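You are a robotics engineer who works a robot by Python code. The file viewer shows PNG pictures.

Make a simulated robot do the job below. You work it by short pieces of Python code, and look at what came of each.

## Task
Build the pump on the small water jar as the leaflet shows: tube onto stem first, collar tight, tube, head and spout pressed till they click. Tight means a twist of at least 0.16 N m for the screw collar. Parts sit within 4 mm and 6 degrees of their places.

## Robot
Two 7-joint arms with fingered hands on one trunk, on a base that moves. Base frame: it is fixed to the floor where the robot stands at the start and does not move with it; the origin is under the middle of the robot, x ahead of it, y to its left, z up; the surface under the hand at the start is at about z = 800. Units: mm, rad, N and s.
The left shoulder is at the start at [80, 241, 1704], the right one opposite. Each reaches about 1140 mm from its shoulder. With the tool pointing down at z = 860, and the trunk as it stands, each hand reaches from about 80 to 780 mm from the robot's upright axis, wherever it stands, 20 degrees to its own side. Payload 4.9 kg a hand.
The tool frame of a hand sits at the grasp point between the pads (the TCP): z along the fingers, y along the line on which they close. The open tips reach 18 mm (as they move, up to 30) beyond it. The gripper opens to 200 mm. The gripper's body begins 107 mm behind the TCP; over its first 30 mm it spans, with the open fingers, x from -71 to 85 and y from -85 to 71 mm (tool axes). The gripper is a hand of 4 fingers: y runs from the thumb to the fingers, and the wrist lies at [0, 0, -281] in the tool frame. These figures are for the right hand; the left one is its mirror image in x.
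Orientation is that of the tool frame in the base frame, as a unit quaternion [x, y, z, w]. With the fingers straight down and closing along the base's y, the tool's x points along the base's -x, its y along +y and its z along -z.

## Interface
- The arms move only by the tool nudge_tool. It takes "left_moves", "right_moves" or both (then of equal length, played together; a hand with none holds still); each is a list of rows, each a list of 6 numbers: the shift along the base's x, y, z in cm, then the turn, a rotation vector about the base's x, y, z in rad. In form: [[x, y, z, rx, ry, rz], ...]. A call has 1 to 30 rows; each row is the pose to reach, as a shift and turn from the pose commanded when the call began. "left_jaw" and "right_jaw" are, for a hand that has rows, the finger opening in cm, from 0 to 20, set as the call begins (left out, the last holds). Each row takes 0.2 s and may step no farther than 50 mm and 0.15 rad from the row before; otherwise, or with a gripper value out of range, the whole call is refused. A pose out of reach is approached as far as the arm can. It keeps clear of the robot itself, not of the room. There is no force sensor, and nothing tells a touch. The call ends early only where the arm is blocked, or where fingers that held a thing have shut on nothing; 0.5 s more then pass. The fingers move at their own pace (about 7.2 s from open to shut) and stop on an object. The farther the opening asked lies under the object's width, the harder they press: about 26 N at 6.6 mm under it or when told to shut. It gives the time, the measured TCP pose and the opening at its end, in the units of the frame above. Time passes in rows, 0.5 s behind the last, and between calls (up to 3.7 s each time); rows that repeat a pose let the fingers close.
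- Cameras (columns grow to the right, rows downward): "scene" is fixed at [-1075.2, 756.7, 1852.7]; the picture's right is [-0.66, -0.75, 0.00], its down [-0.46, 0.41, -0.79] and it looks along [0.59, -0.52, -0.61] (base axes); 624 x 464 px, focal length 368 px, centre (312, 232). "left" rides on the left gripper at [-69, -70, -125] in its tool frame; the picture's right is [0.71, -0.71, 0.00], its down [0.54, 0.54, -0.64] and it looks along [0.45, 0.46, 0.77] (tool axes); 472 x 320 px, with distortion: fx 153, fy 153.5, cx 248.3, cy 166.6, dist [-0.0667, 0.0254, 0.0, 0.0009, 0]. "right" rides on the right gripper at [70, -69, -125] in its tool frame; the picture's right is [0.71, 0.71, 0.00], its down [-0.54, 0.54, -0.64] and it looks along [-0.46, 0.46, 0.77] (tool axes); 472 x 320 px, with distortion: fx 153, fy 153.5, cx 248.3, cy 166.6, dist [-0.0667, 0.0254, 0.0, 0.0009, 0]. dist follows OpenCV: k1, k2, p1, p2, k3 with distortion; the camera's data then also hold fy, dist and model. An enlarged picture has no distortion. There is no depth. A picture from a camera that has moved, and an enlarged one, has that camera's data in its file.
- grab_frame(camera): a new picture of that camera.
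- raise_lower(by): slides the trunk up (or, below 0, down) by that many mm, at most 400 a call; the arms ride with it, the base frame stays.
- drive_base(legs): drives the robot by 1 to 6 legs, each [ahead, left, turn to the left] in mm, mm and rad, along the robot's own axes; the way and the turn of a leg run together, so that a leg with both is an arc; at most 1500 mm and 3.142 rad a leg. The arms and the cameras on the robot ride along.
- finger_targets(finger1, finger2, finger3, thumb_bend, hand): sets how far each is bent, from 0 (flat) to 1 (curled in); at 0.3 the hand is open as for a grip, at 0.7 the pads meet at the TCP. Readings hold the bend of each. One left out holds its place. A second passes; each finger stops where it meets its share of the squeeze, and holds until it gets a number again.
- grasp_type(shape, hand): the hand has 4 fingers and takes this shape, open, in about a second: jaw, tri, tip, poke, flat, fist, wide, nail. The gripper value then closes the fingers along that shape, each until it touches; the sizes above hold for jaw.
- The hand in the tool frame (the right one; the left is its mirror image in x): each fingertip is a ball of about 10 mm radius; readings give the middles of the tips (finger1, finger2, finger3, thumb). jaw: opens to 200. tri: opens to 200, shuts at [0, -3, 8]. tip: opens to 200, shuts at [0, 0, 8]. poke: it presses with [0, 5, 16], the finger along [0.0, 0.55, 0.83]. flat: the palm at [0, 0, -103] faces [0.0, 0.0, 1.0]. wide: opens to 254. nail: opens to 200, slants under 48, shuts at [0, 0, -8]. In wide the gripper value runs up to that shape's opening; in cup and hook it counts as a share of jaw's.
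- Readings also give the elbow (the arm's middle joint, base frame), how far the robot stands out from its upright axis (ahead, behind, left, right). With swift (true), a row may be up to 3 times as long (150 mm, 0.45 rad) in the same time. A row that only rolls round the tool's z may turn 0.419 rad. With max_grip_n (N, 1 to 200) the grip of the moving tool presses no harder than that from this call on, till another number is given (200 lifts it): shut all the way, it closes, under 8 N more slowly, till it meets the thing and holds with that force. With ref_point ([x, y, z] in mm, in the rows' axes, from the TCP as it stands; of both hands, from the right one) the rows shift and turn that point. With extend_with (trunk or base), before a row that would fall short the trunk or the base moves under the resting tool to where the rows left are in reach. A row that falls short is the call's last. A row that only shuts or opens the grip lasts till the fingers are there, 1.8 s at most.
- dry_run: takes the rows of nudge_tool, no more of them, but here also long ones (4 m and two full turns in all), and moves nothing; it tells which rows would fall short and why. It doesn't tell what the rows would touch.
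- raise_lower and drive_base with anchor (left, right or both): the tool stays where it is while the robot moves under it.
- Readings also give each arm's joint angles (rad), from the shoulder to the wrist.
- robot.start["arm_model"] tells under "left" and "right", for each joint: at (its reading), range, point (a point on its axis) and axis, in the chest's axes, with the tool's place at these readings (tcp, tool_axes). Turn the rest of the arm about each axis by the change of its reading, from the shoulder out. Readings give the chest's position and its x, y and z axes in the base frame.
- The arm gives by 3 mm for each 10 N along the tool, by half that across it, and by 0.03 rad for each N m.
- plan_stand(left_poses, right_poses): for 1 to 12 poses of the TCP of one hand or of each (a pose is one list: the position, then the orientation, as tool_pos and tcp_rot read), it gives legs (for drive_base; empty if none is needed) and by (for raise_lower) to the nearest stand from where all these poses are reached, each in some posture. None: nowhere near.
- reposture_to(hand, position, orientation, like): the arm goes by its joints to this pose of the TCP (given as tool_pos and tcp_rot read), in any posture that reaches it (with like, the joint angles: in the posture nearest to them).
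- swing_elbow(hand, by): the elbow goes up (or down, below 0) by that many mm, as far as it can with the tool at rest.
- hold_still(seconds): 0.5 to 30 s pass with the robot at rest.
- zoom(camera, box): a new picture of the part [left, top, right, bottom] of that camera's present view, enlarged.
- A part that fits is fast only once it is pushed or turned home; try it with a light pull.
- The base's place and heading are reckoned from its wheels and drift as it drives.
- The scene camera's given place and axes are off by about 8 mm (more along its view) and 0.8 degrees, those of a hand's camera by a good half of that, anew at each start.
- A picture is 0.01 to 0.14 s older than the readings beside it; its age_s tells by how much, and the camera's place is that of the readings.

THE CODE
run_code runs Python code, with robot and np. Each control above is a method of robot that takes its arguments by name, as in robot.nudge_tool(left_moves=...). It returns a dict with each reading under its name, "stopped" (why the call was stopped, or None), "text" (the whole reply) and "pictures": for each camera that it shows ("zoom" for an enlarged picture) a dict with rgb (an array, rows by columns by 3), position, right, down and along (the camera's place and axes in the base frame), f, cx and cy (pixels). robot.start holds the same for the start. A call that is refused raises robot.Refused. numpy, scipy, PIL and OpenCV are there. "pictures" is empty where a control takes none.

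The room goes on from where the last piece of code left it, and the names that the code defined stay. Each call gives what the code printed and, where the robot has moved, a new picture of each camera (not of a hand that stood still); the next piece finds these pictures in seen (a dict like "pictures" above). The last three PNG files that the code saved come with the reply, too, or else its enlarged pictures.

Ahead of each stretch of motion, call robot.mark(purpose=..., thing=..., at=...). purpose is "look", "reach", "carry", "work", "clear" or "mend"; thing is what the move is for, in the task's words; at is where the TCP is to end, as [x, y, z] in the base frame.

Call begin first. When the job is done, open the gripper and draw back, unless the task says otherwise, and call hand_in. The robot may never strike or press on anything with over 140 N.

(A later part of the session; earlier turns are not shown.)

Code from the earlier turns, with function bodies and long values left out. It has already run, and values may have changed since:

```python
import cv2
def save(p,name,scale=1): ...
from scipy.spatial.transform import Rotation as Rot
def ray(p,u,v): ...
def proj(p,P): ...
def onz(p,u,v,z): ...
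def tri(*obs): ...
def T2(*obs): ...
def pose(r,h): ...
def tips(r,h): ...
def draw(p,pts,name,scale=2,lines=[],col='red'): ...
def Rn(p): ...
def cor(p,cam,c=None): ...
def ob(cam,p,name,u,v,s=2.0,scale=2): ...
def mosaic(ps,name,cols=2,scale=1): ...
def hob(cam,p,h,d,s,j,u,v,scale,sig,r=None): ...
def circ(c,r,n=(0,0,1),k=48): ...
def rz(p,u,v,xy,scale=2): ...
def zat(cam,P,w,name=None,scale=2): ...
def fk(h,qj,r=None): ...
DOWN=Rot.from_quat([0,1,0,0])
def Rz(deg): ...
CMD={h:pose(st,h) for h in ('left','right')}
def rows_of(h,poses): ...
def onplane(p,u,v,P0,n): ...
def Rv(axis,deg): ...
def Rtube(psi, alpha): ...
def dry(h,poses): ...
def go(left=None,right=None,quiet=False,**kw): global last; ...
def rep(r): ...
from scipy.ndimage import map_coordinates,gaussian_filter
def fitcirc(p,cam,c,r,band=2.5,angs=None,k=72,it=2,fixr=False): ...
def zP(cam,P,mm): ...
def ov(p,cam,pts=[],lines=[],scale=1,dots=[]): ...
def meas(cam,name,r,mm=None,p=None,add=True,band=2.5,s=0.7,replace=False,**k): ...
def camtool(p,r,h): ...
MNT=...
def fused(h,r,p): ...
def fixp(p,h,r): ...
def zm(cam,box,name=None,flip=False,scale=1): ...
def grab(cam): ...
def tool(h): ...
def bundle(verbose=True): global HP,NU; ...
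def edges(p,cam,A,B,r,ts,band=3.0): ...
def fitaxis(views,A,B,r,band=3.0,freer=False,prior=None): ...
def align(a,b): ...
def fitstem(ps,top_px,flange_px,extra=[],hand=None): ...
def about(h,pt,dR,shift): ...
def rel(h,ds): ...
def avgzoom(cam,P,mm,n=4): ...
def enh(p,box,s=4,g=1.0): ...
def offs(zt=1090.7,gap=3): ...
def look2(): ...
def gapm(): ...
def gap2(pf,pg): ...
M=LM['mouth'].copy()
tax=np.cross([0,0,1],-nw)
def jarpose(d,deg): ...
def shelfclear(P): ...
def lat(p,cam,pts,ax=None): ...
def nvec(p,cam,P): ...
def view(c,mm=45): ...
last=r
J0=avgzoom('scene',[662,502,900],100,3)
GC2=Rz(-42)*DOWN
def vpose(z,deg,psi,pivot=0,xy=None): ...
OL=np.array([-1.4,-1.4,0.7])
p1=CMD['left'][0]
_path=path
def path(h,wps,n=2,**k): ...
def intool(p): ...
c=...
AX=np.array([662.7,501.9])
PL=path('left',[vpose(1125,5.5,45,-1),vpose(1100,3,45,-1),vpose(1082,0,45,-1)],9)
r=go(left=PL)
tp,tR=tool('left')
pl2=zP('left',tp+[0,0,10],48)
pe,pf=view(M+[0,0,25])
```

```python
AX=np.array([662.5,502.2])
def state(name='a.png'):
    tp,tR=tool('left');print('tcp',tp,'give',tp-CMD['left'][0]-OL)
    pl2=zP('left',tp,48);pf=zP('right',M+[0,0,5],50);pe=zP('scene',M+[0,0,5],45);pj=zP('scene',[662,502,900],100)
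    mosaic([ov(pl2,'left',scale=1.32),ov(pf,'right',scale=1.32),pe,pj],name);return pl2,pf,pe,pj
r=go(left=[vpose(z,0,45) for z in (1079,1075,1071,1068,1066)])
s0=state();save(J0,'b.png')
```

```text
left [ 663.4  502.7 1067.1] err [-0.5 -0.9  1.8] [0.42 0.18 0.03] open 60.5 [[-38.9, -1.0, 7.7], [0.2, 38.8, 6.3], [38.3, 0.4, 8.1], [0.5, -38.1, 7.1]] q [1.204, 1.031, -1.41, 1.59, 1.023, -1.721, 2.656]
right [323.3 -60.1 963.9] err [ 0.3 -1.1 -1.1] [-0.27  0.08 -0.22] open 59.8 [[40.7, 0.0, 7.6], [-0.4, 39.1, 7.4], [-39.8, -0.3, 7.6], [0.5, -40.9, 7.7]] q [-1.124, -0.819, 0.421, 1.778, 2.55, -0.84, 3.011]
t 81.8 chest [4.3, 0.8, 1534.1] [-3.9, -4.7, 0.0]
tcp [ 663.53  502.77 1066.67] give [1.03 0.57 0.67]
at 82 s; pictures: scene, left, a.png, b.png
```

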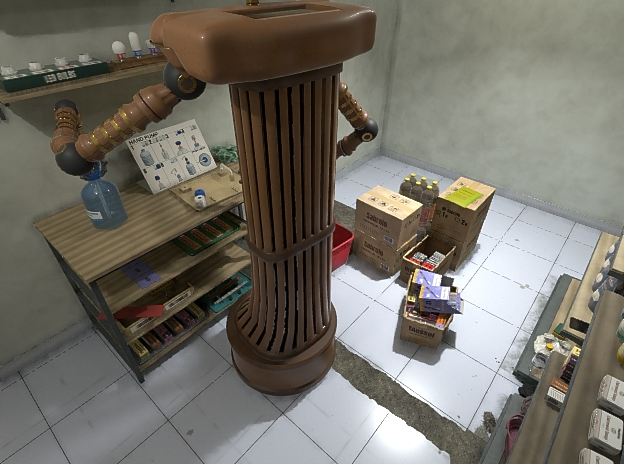

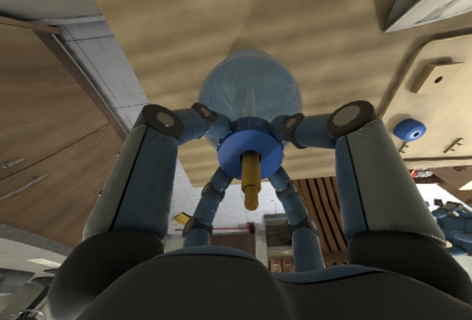

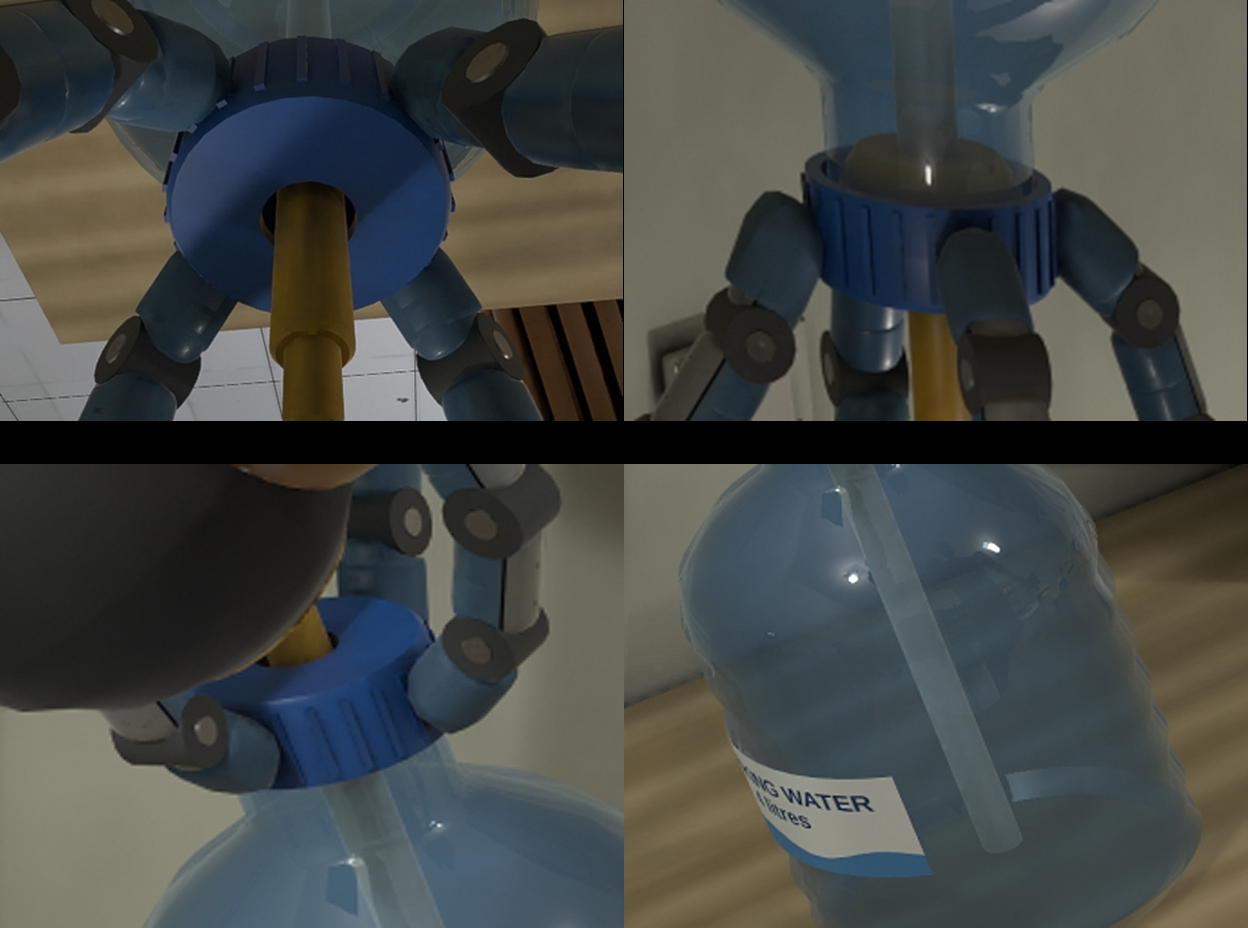

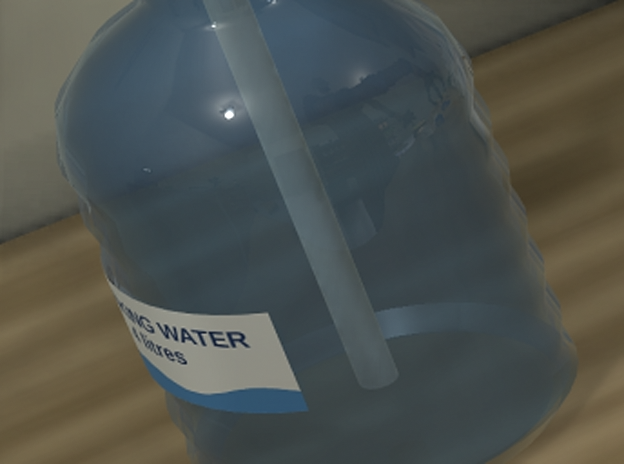

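```python
OL=np.array([-0.7,-1.0,1.2])
r=go(left=[vpose(z,0,45) for z in (1064,1061.5,1059.5)])
s0=state()
```

```text
left [ 662.   503.1 1063.3] err [-1.2 -0.1  5. ] [0.42 0.18 0.03] open 60.3 [[-38.9, -1.0, 7.7], [0.2, 38.8, 6.3], [38.3, 0.4, 8.1], [0.5, -38.1, 7.1]] q [1.208, 1.025, -1.414, 1.59, 1.014, -1.716, 2.655]
right [323.1 -60.4 963.9] err [ 0.1 -1.4 -1.1] [-0.25 -0.04 -0.12] open 59.8 [[40.7, 0.0, 7.6], [-0.4, 39.1, 7.4], [-39.8, -0.3, 7.6], [0.5, -40.9, 7.7]] q [-1.126, -0.819, 0.421, 1.777, 2.55, -0.84, 3.011]
t 82.6 chest [3.8, 0.5, 1534.2] [-3.9, -4.7, 0.0]
tcp [ 662.1   502.45 1063.3 ] give [-0.4   0.25  3.8 ]
at 83 s; pictures: scene, left, a.png
```

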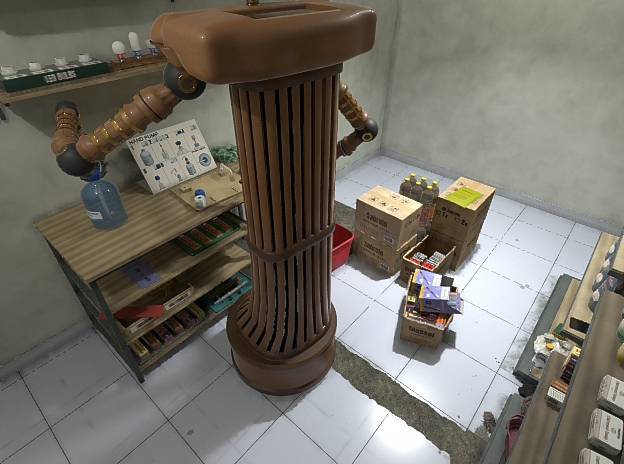

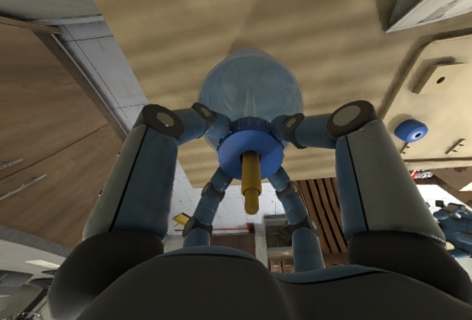

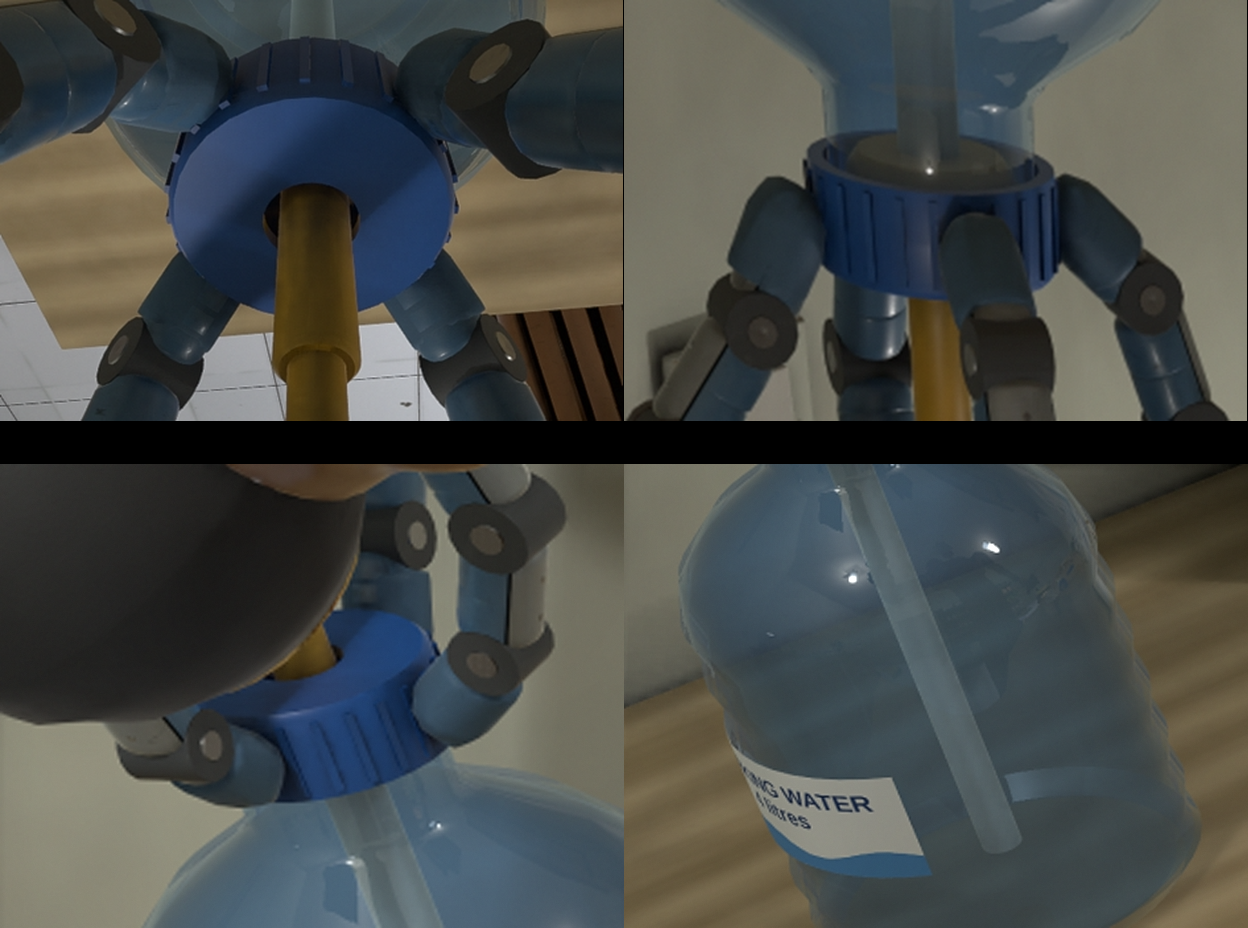

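```python
def label(pj):
    g=lambda p:cv2.cvtColor(p['rgb'],cv2.COLOR_RGB2GRAY).astype(np.float32)
    T=g(J0)[305:365,195:290];m=cv2.matchTemplate(g(pj),T,cv2.TM_CCOEFF_NORMED);y,x=np.unravel_index(m.argmax(),m.shape);print('label shift px',x-195,y-305,'score',m.max().round(2))
PSI=45.;ZC=1059.5
def turn(deg,dz=0,step=16,**kw):
    global PSI,ZC
    P=[]
    a0=min(6,abs(deg))*np.sign(deg);ZC+=dz;P.append(vpose(ZC,0,PSI+a0))
    n=int(np.ceil(abs(deg-a0)/step))
    P+=[vpose(ZC,0,PSI+a0+(deg-a0)*(i+1)/n) for i in range(n)]
    r=go(left=P,**kw);PSI+=deg;return r
robot.mark(purpose='work',thing='collar (screw on)',at=[662.5,502.2,1056.])
r=turn(-100);s1=state();label(s1[3])
```

```text
left [ 661.8  500.9 1060.4] err [-1.4 -2.3  2.1] [ 0.25 -0.26 -0.03] open 60.5 [[-39.2, 0.1, 8.8], [0.9, 38.5, 7.7], [39.1, -0.5, 7.9], [0.5, -38.1, 7.1]] q [1.222, 1.215, -1.623, 1.592, 1.206, -1.525, 1.0]
right [323.2 -60.2 963.9] err [ 0.2 -1.2 -1.1] [-0.25 -0.04 -0.12] open 59.8 [[40.7, 0.0, 7.6], [-0.4, 39.1, 7.4], [-39.8, -0.3, 7.6], [0.5, -40.9, 7.7]] q [-1.126, -0.819, 0.421, 1.778, 2.55, -0.838, 3.012]
t 84.4 chest [2.4, 0.2, 1533.3] [-3.9, -4.7, 0.0]
tcp [ 662.2   500.27 1061.92] give [-0.3  -1.93  2.42]
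label shift px -2 -1 score 0.97
at 84 s; pictures: scene, left, a.png
```

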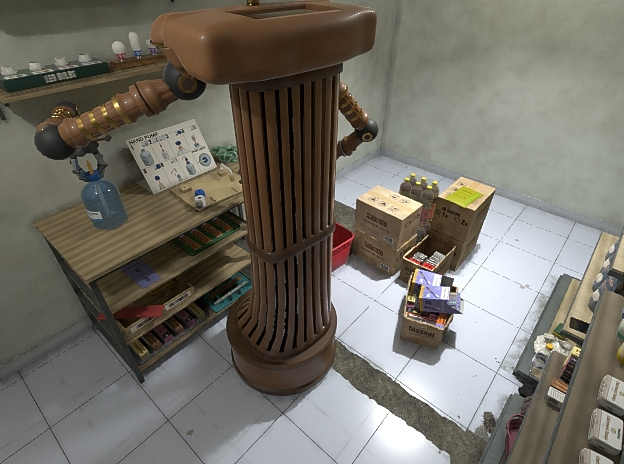

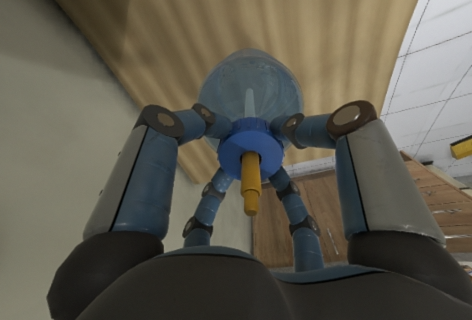

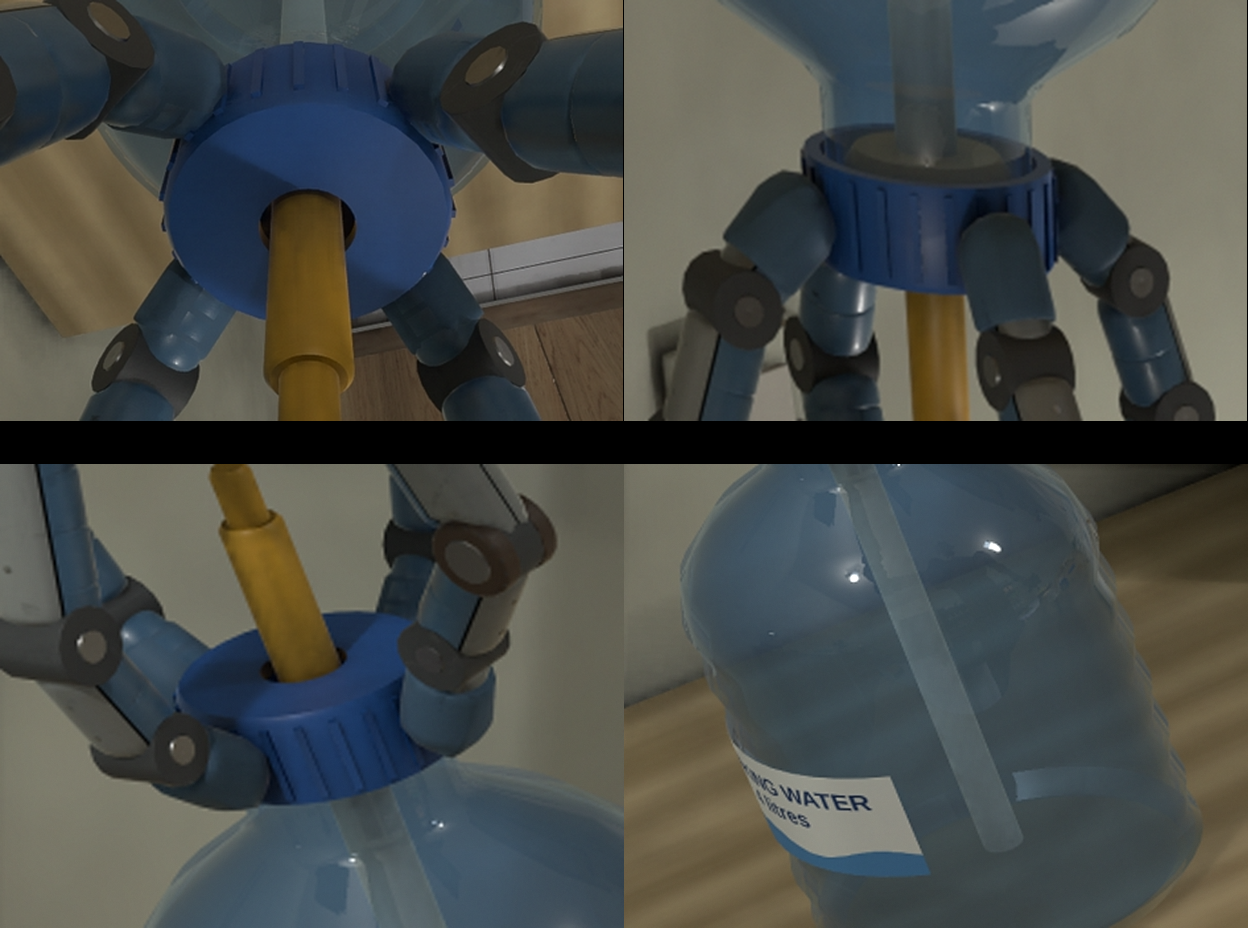

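```python
OL=np.array([-0.9,-1.9,1.2])
def turnrows(segs,step=16):
    global PSI,ZC
    P=[]
    for deg,dz in segs:
        a0=min(8,abs(deg))*np.sign(deg);ZC+=dz;P.append(vpose(ZC,0,PSI+a0));n=int(np.ceil(abs(deg-a0)/step))
        P+=[vpose(ZC,0,PSI+a0+(deg-a0)*(i+1)/n) for i in range(n)];PSI+=deg
    return P
def rows_of(h,poses):
    p0,R0=CMD[h];out=[];prev=np.zeros(3)
    for p,R in poses:
        v=(R*R0.inv()).as_rotvec();m=np.linalg.norm(v)
        if m>1e-6:
            v=min([v/m*(m+2*np.pi*k) for k in (-1,0,1)],key=lambda w:np.linalg.norm(w-prev))
        prev=v;out.append(list(map(float,np.r_[(np.array(p)-p0)/10,v])))
    return out
P=turnrows([(-105,-0.8),(-105,-1.3)],14);print(dry('left',P))
r=go(left=P);s2=state();label(s2[3]);print(r['text'].split('\n')[17:19])
```

```text
every row is in reach
left [ 663.3  502.7 1059. ] err [-0.1 -1.4  2.8] [ 0.06  0.41 -0.06] open 61.1 [[-38.5, -0.7, 7.8], [-0.1, 38.6, 6.9], [39.1, -0.5, 7.9], [0.5, -38.1, 7.1]] q [1.176, 1.431, -1.852, 1.578, 1.424, -1.297, -2.613]
right [323.1 -60.3 964.1] err [ 0.1 -1.3 -0.9] [-0.25 -0.04 -0.12] open 59.8 [[40.7, 0.0, 7.6], [-0.4, 39.1, 7.4], [-39.8, -0.3, 7.6], [0.5, -40.9, 7.7]] q [-1.126, -0.819, 0.421, 1.778, 2.55, -0.838, 3.011]
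t 88.1 chest [2.8, 0.2, 1533.7] [-3.9, -4.7, 0.0]
tcp [ 662.54  502.91 1059.85] give [0.04 0.71 2.45]
label shift px -2 0 score 0.98
["left joints allow a turn about the tool's z of: [0.349, -6.109]", 'trunk travel left (down, up): [-552.0, 288.0]']
at 88 s; pictures: scene, left, a.png
```

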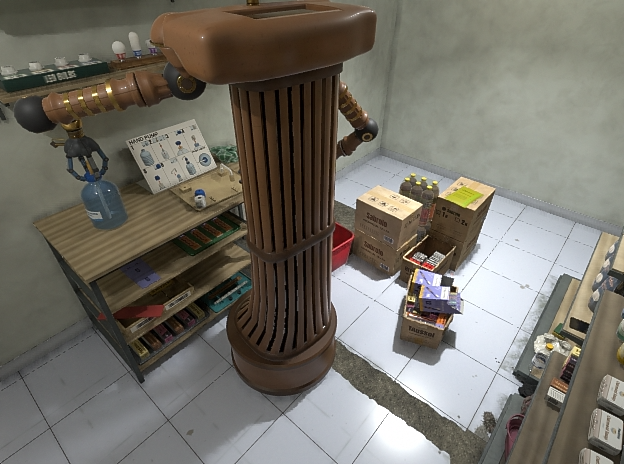

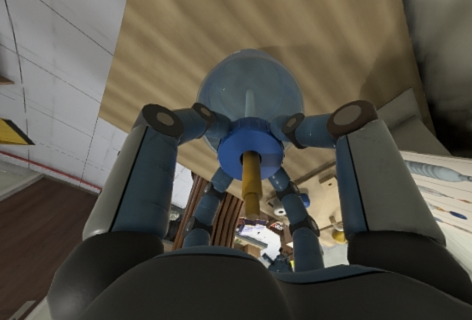

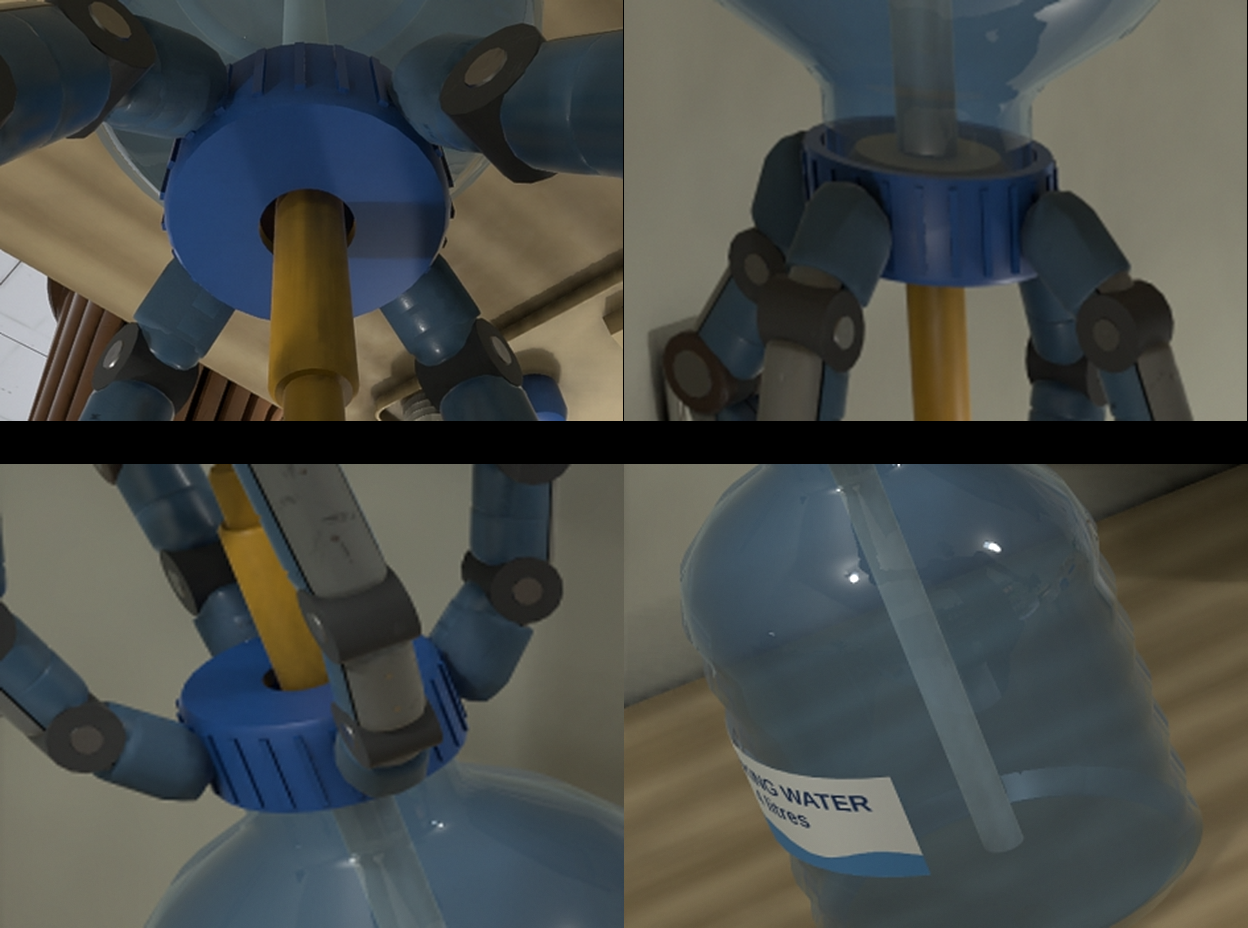

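```python
r=go(left=[CMD['left']],left_jaw=8.0,quiet=True);print(r['left_opening'],r['time_s']);assert r['left_opening']>76
n=15;P=[vpose(ZC,0,PSI+315*(i+1)/n) for i in range(n)];PSI+=315
r=go(left=P,quiet=True);print(tool('left')[0],tool('left')[0]-CMD['left'][0],r['left_joint angles'])
r=go(left=[CMD['left']],left_jaw=0,max_grip_n=15)
s3=state();label(s3[3])
```

```text
78.6 89.4
[ 661.9   501.51 1057.7 ] [-1.5  -2.59  1.5 ] [1.213, 1.019, -1.421, 1.588, 1.012, -1.703, 2.742]
left [ 660.6  502.5 1057.1] err [-2.8 -1.6  0.9] [ 0.15 -0.06 -0.2 ] open 61.3 [[-40.1, 0.1, 7.2], [0.6, 38.7, 8.5], [37.8, 0.1, 7.4], [0.4, -40.5, 8.0]] q [1.213, 1.021, -1.422, 1.587, 1.012, -1.702, 2.733]
right [323.3 -60.  963.9] err [ 0.3 -1.  -1.1] [-0.25 -0.04 -0.12] open 59.8 [[40.7, 0.0, 7.6], [-0.4, 39.1, 7.4], [-39.8, -0.3, 7.6], [0.5, -40.9, 7.7]] q [-1.124, -0.819, 0.421, 1.778, 2.55, -0.84, 3.011]
t 94.8 chest [4.5, 0.7, 1533.4] [-3.9, -4.7, 0.0]
tcp [ 661.43  503.04 1057.07] give [-1.07  0.84 -0.33]
label shift px 1 0 score 0.99
at 95 s; pictures: scene, left, a.png
```

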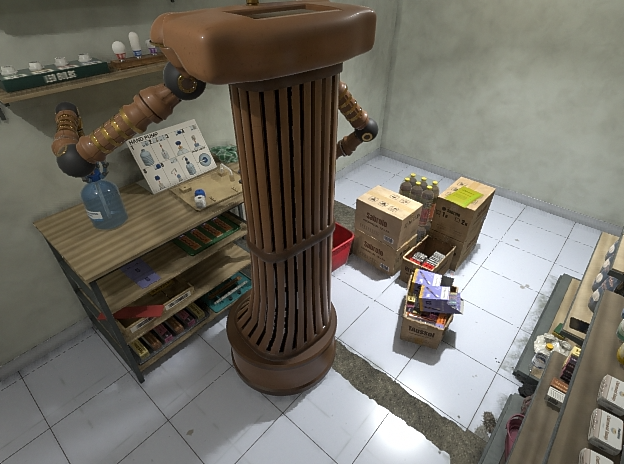

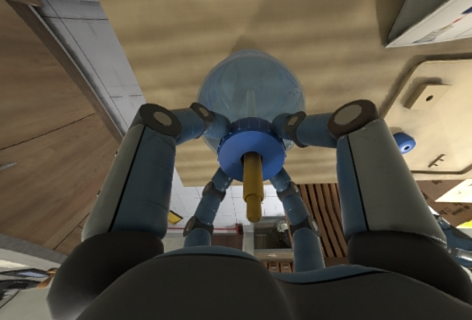

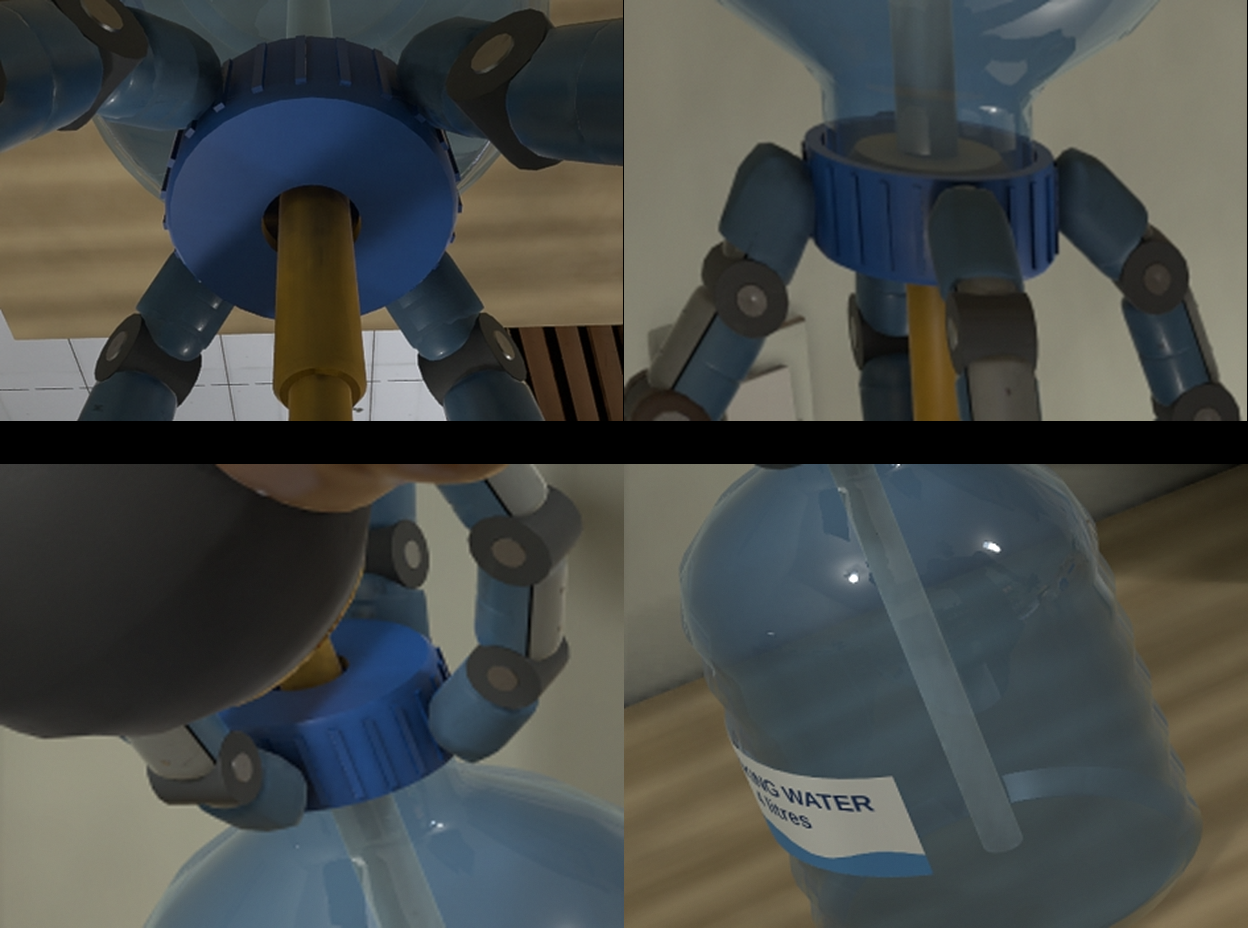

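```python
P=turnrows([(-100,-3.2),(-100,-1.2)],14)
r=go(left=P);s4=state();label(s4[3])
def collarz(s):
    p=s[0];tp,tR=p['tool'];out=[]
    ps=zP('left',[AX[0],AX[1],1085],45);c0,r0,e0,pt0=fitcirc(ps,'left',[AX[0],AX[1],1060],10.8,2.5)
    return ps
ph=zP('left',[AX[0],AX[1],1060],16);enh(ph,(0,0,472,319),2,.6).save('b.png')
```

```text
left [ 661.3  503.4 1054.7] err [-2.1 -0.7  2.9] [-0.28  0.16 -0.34] open 61.5 [[-40.1, 0.1, 7.2], [0.4, 38.0, 7.4], [37.8, 0.1, 7.4], [0.4, -40.5, 8.0]] q [1.203, 1.34, -1.768, 1.574, 1.34, -1.379, -0.637]
right [323.3 -59.9 964. ] err [ 0.3 -0.9 -1. ] [-0.27  0.08 -0.22] open 59.8 [[40.7, 0.0, 7.6], [-0.4, 39.1, 7.4], [-39.8, -0.3, 7.6], [0.5, -40.9, 7.7]] q [-1.126, -0.819, 0.421, 1.778, 2.55, -0.84, 3.011]
t 98.3 chest [4.0, 0.8, 1533.3] [-3.9, -4.7, 0.0]
tcp [ 661.38  502.93 1054.78] give [-1.12  0.73  1.78]
label shift px -38 1 score 0.72
at 98 s; pictures: scene, left, a.png, b.png
```

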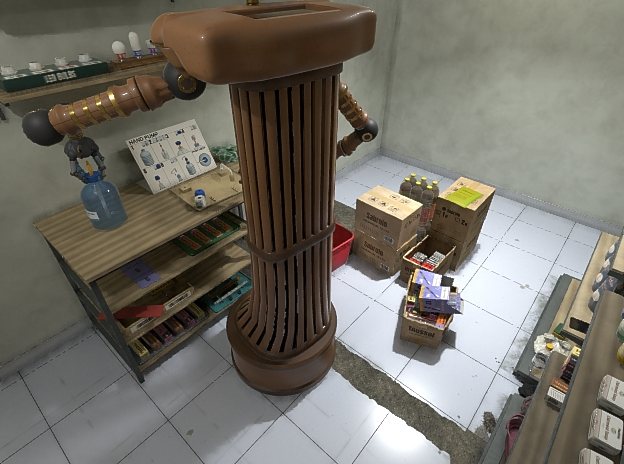

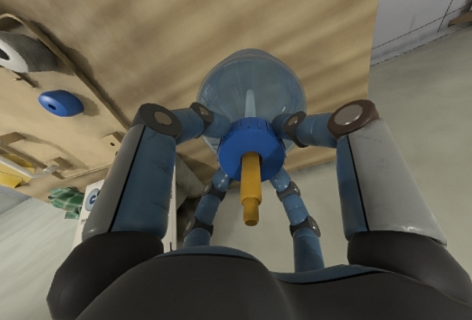

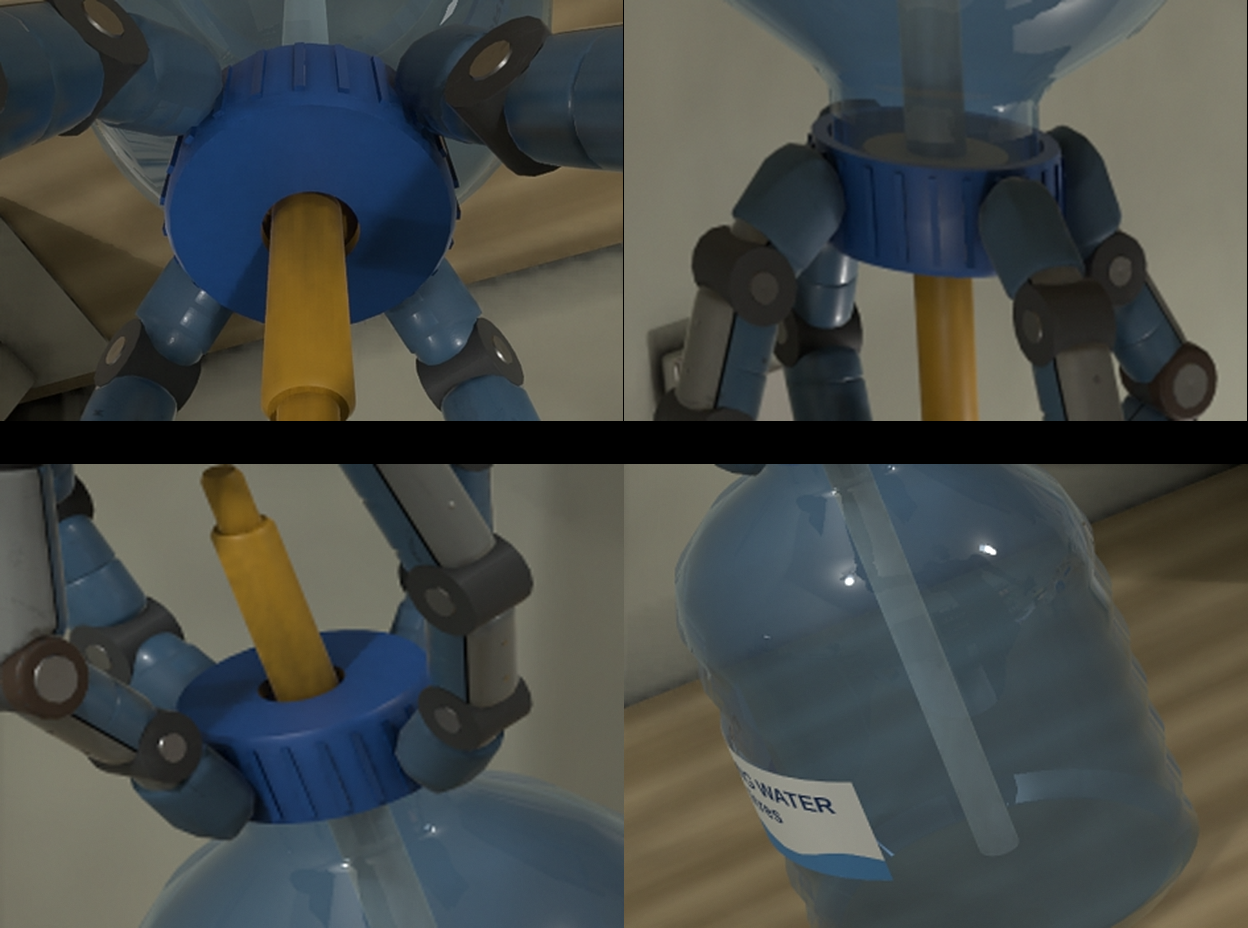

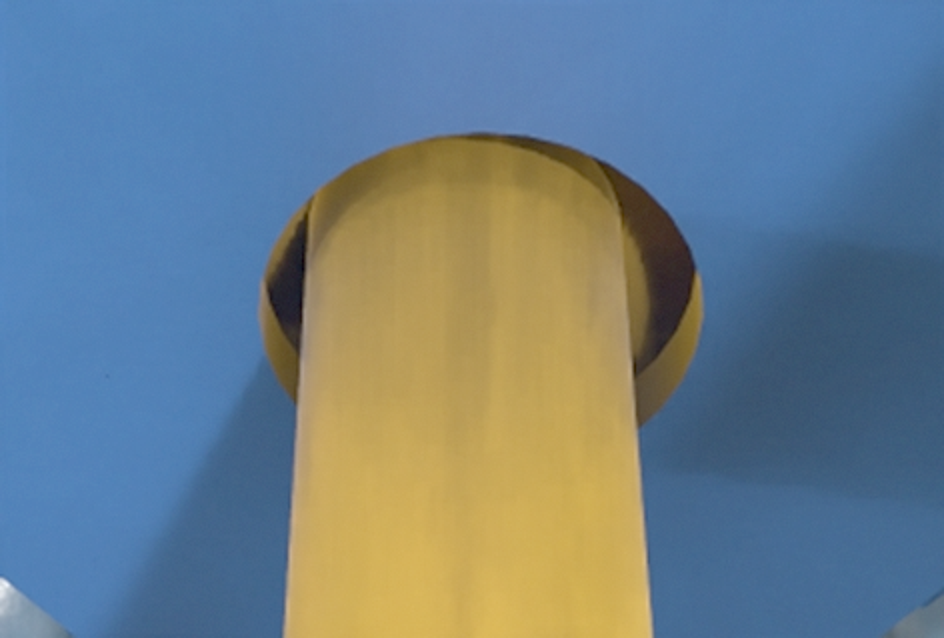

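```python
def jarang(pj,ax):
    g=pj['rgb'].astype(float);m=(g[...,0]>0.8*g[...,2]+25)&(g[...,0]>0.72*g[300:420,120:300,0].max());m[:295]=0;m[:,310:]=0;m[:,:150]=0;m[400:]=0
    q=cor(pj,'scene');out=[]
    for y in range(335,380,4):
        xs=np.nonzero(m[y])[0]
        o,d=ray(q,xs.max()+1,y+.5);e=o[:2]-ax;a=d[:2]@d[:2];b=e@d[:2];t=(-b-np.sqrt(b*b-a*(e@e-79.5**2)))/a;P=o+t*d;out.append(np.degrees(np.arctan2(P[1]-ax[1],P[0]-ax[0])))
    return round(float(np.median(out)),2)
def stemxy():
    ps=avgzoom('scene',[662,503,1085],30,2);A,B,rr,e,_=fitaxis([(ps,'scene',np.arange(0,35,2.))],[661.5,503,1070],[661.5,503,1105],7.9,3);return (A+B)/2
def ribs(p):
    q=cor(intool(p),'left');a=np.radians(np.linspace(225-28,225+28,561));g=p['rgb'].astype(float).sum(2);v=0
    for z in (2,4,6,8,10,12):
        uv=proj(q,np.c_[33.2*np.cos(a),33.2*np.sin(a),0*a+z]);v=v+map_coordinates(g,[uv[:,1]-.5,uv[:,0]-.5],order=1)
    v=np.abs(np.gradient(gaussian_filter(v,2)));return v-v.mean()
def ribshift(p1,p2):
    a,b=ribs(p1),ribs(p2);ks=np.arange(-70,71);return ks[np.argmax([a[70:-70]@b[70+k:561-70+k] for k in ks])]*0.1
print('label edge: start',jarang(J0,M[:2]),'now',jarang(s4[3],np.array([661.3,503.6])),'ribs',ribshift(s3[0],s4[0]),stemxy())
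AX=np.array([662.3,502.6])
r=go(left=[CMD['left']],left_jaw=0,max_grip_n=200,quiet=True);s5=state()
P=[vpose(ZC-2,0,PSI),vpose(ZC-3.5,0,PSI)];ZC-=3.5;P+=[vpose(ZC,0,PSI-a) for a in (3,6,8)];PSI-=8
r=go(left=P);s6=state();print('label',jarang(s6[3],np.array([661.3,503.6])),'ribs',ribshift(s5[0],s6[0]))
```

```text
label edge: start 150.65 now 139.53 ribs -0.2 [ 651.9   505.05 1088.69]
tcp [ 661.2   502.92 1054.53] give [-1.3   0.72  1.53]
left [ 661.5  502.4 1053.2] err [-1.7 -2.1  4.9] [-0.18  0.32  0.26] open 61.7 [[-38.5, 0.4, 6.6], [0.4, 38.0, 7.4], [39.8, 0.0, 6.9], [0.4, -40.5, 8.0]] q [1.197, 1.344, -1.773, 1.571, 1.342, -1.377, -0.764]
right [323.1 -60.2 963.9] err [ 0.1 -1.2 -1.1] [-0.2   0.03 -0.19] open 59.8 [[40.7, 0.0, 7.6], [-0.4, 39.1, 7.4], [-39.8, -0.3, 7.6], [0.5, -40.9, 7.7]] q [-1.126, -0.819, 0.421, 1.777, 2.55, -0.84, 3.012]
t 100.2 chest [3.6, 0.9, 1533.9] [-3.9, -4.7, 0.0]
tcp [ 662.02  502.73 1053.85] give [-0.28  0.13  4.35]
label 140.24 ribs -0.1
at 100 s; pictures: scene, left, a.png
```

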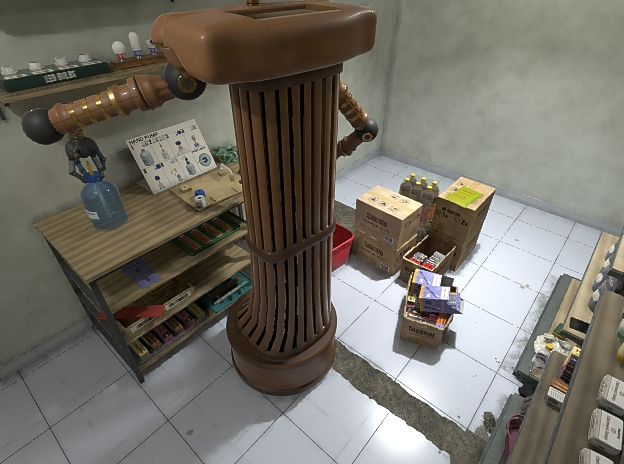

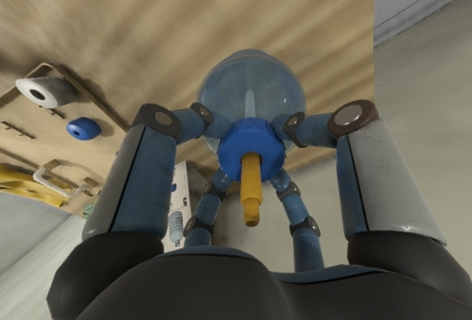

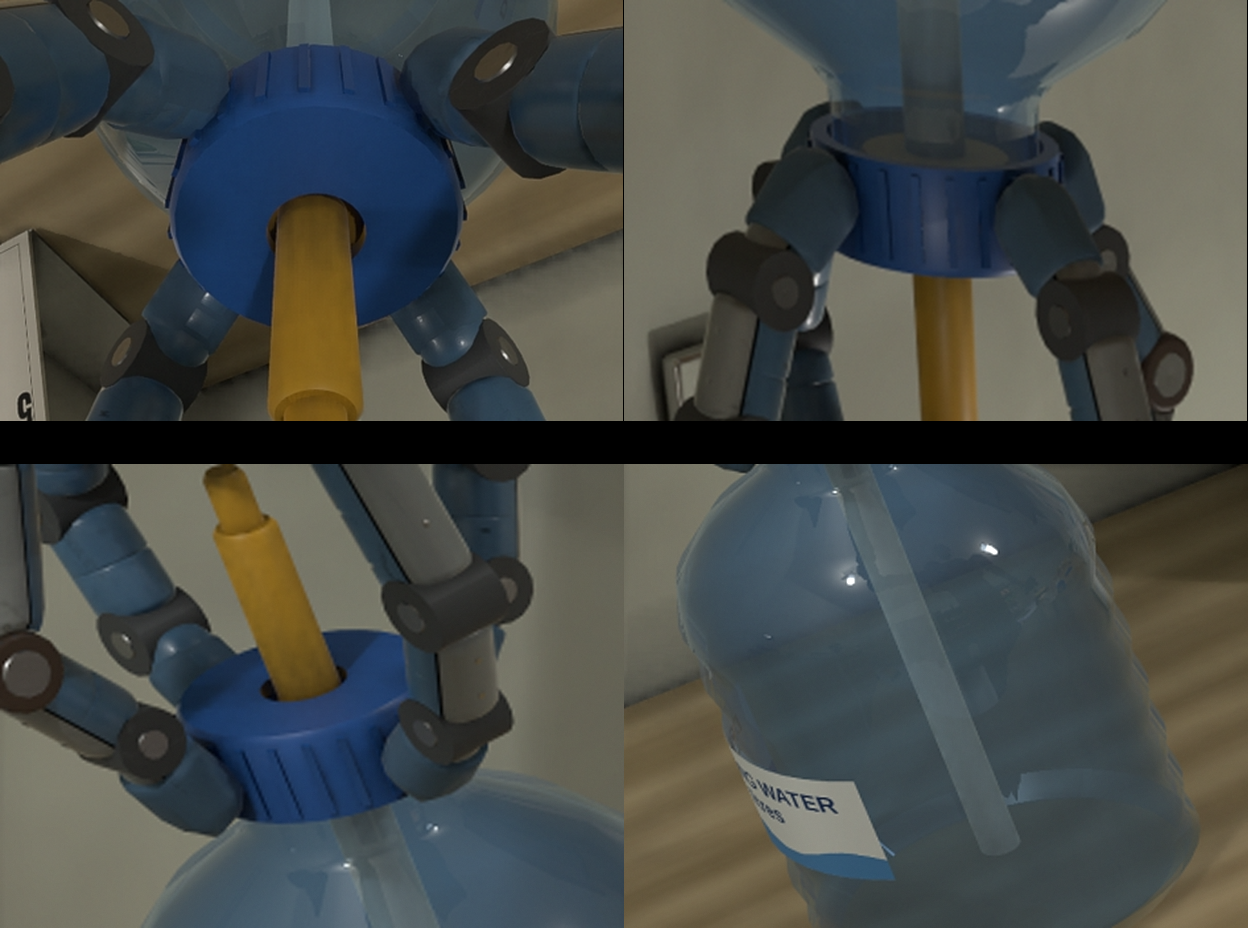

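```python
def yawerr():
    tp,tR=tool('left');return np.degrees((tR*CMD['left'][1].inv()).as_rotvec())[2].round(2)
for s in (s1,s2,s3,s4,s5,s6): print(np.degrees((s[0]['tool'][1]*DOWN.inv()).as_rotvec())[2].round(2),end=' ')
a_prev=jarang(s6[3],np.array([661.3,503.6]))
for k in range(4):
    P=[vpose(ZC-0.1,0,PSI-a) for a in (4,8,11)];PSI-=11;ZC-=0.1
    r=go(left=P,quiet=True);s7=state();a=jarang(s7[3],np.array([661.3,503.6]))
    print('psi',PSI,'label',a,'ribs',ribshift(s5[0],s7[0]),'yaw lag',yawerr(),r['left_fingertips'])
    if a<a_prev-2 or abs(ribshift(s5[0],s7[0]))>3 or yawerr()>1.2: break
    a_prev=a
```

```text
-55.01 94.96 49.8 -150.36 -150.24 -157.76 tcp [ 661.6   503.11 1053.44] give [-0.7   0.51  4.04]
psi -169.0 label 140.21 ribs -0.2 yaw lag 0.15 [[-38.5, 0.4, 6.6], [0.4, 38.0, 7.4], [39.8, 0.0, 6.9], [0.4, -40.5, 8.0]]
tcp [ 661.26  502.58 1053.53] give [-1.04 -0.02  4.23]
psi -180.0 label 140.18 ribs -0.2 yaw lag 0.1 [[-38.5, 0.4, 6.6], [0.4, 38.0, 7.4], [39.8, 0.0, 6.9], [0.4, -40.5, 8.0]]
tcp [ 661.75  502.52 1053.21] give [-0.55 -0.08  4.01]
psi -191.0 label 140.1 ribs -0.30000000000000004 yaw lag -0.06 [[-38.5, 0.4, 6.6], [0.4, 38.0, 7.4], [39.8, 0.0, 6.9], [0.4, -40.5, 8.0]]
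tcp [ 661.53  502.79 1053.4 ] give [-0.77  0.19  4.3 ]
psi -202.0 label 139.89 ribs -0.30000000000000004 yaw lag -0.02 [[-38.5, 0.4, 6.6], [0.4, 38.0, 7.4], [39.8, 0.0, 6.9], [0.4, -40.5, 8.0]]
at 104 s; pictures: scene, left, a.png
```

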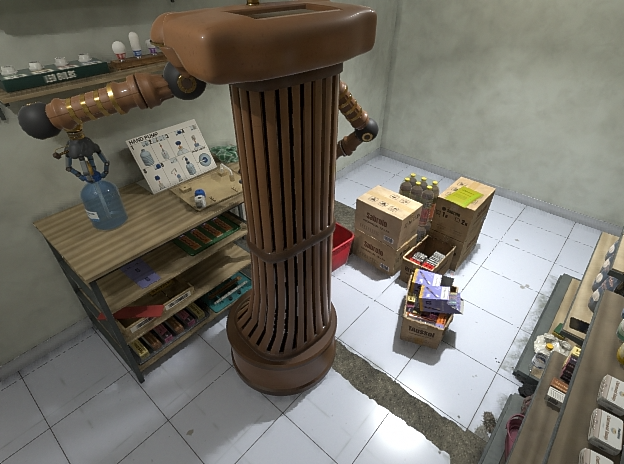

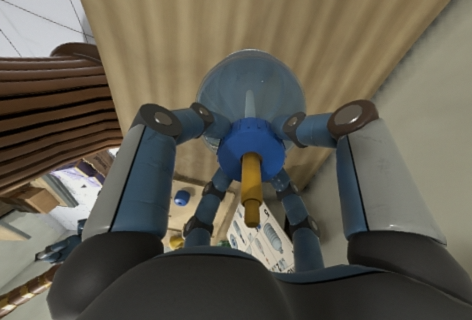

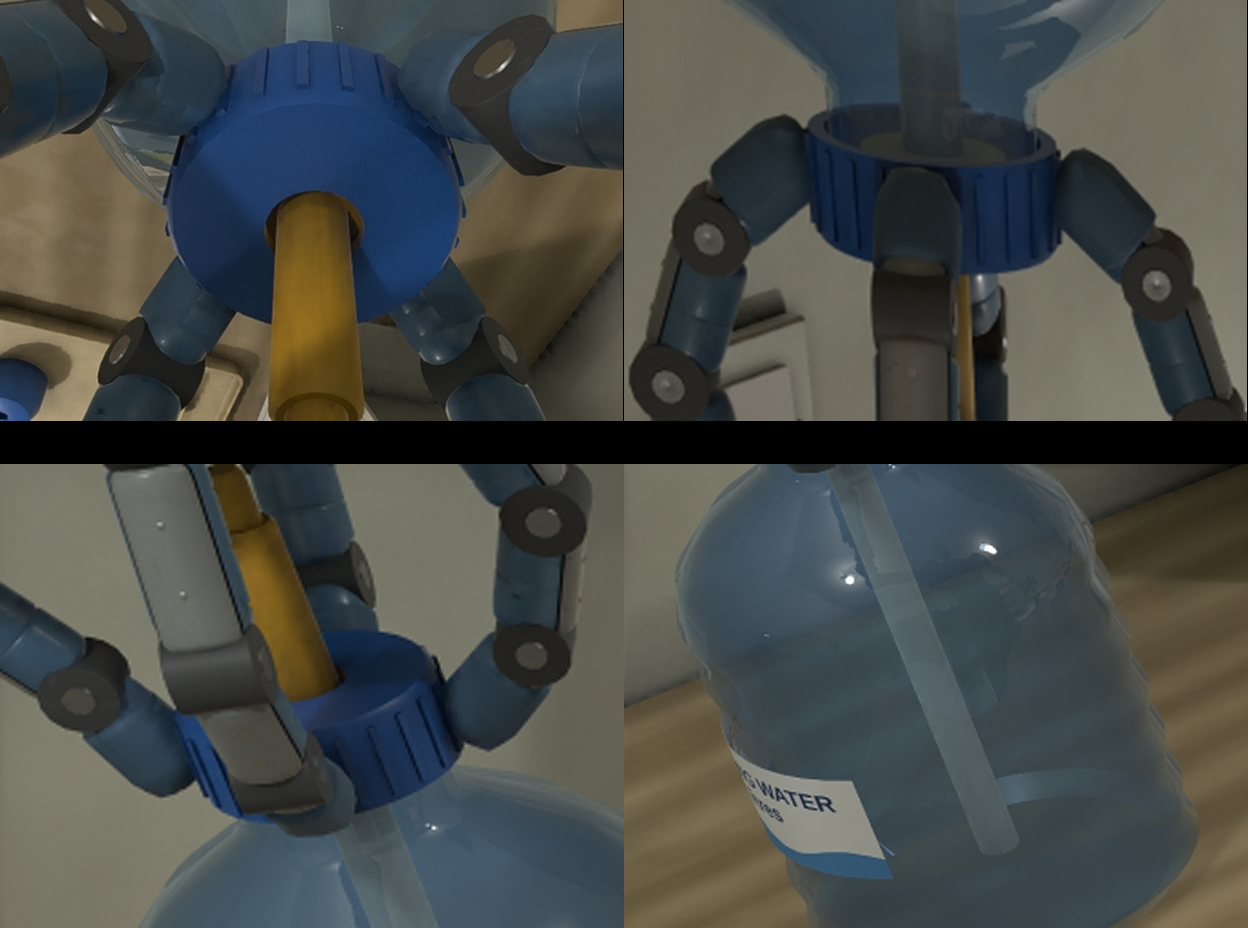

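```python
for k in range(6):
    if last['left_joint angles'][6]<-2.75: break
    P=[vpose(ZC-0.15,0,PSI-a) for a in (7,14)];PSI-=14;ZC-=0.15
    r=go(left=P,quiet=True);s7=state();a=jarang(s7[3],np.array([661.3,503.6]))
    print('psi',PSI,'label',a,'ribs',ribshift(s5[0],s7[0]),'yaw lag',yawerr(),r['left_fingertips'],r['left_joint angles'][6])
    if a<a_prev-2 or abs(ribshift(s5[0],s7[0]))>3 or yawerr()>1.2: break
    a_prev=a
```

```text
tcp [ 661.41  502.7  1052.99] give [-0.89  0.1   4.04]
psi -216.0 label 139.62 ribs -0.30000000000000004 yaw lag 0.25 [[-38.5, 0.4, 6.6], [0.4, 38.0, 7.4], [39.8, 0.0, 6.9], [0.4, -40.5, 8.0]] -1.758
tcp [ 660.78  503.18 1053.45] give [-1.52  0.58  4.65]
psi -230.0 label 139.59 ribs -0.4 yaw lag -0.02 [[-38.5, 0.4, 6.6], [0.4, 38.0, 7.4], [39.8, 0.0, 6.9], [0.4, -40.5, 8.0]] -2.007
tcp [ 661.1   503.23 1053.17] give [-1.2   0.63  4.52]
psi -244.0 label 139.57 ribs -0.4 yaw lag 0.08 [[-38.5, 0.4, 6.6], [0.4, 38.0, 7.4], [39.8, 0.0, 6.9], [-0.4, -40.1, 7.0]] -2.248
tcp [ 661.67  503.43 1053.17] give [-0.63  0.83  4.67]
psi -258.0 label 139.51 ribs -0.5 yaw lag 0.12 [[-38.5, 0.4, 6.6], [0.4, 38.0, 7.4], [39.8, 0.0, 6.9], [-0.4, -40.1, 7.0]] -2.491
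tcp [ 661.14  502.85 1053.11] give [-1.16  0.25  4.76]
psi -272.0 label 139.51 ribs -0.5 yaw lag -0.12 [[-38.5, 0.4, 6.6], [0.4, 38.0, 7.4], [39.8, 0.0, 6.9], [-0.4, -40.1, 7.0]] -2.733
tcp [ 661.25  503.11 1052.32] give [-1.05  0.51  4.12]
psi -286.0 label 138.94 ribs -0.6000000000000001 yaw lag -0.12 [[-38.5, 0.4, 6.6], [0.4, 38.0, 7.4], [39.8, 0.0, 6.9], [-0.4, -40.1, 7.0]] -2.974
at 109 s; pictures: scene, left, a.png
```

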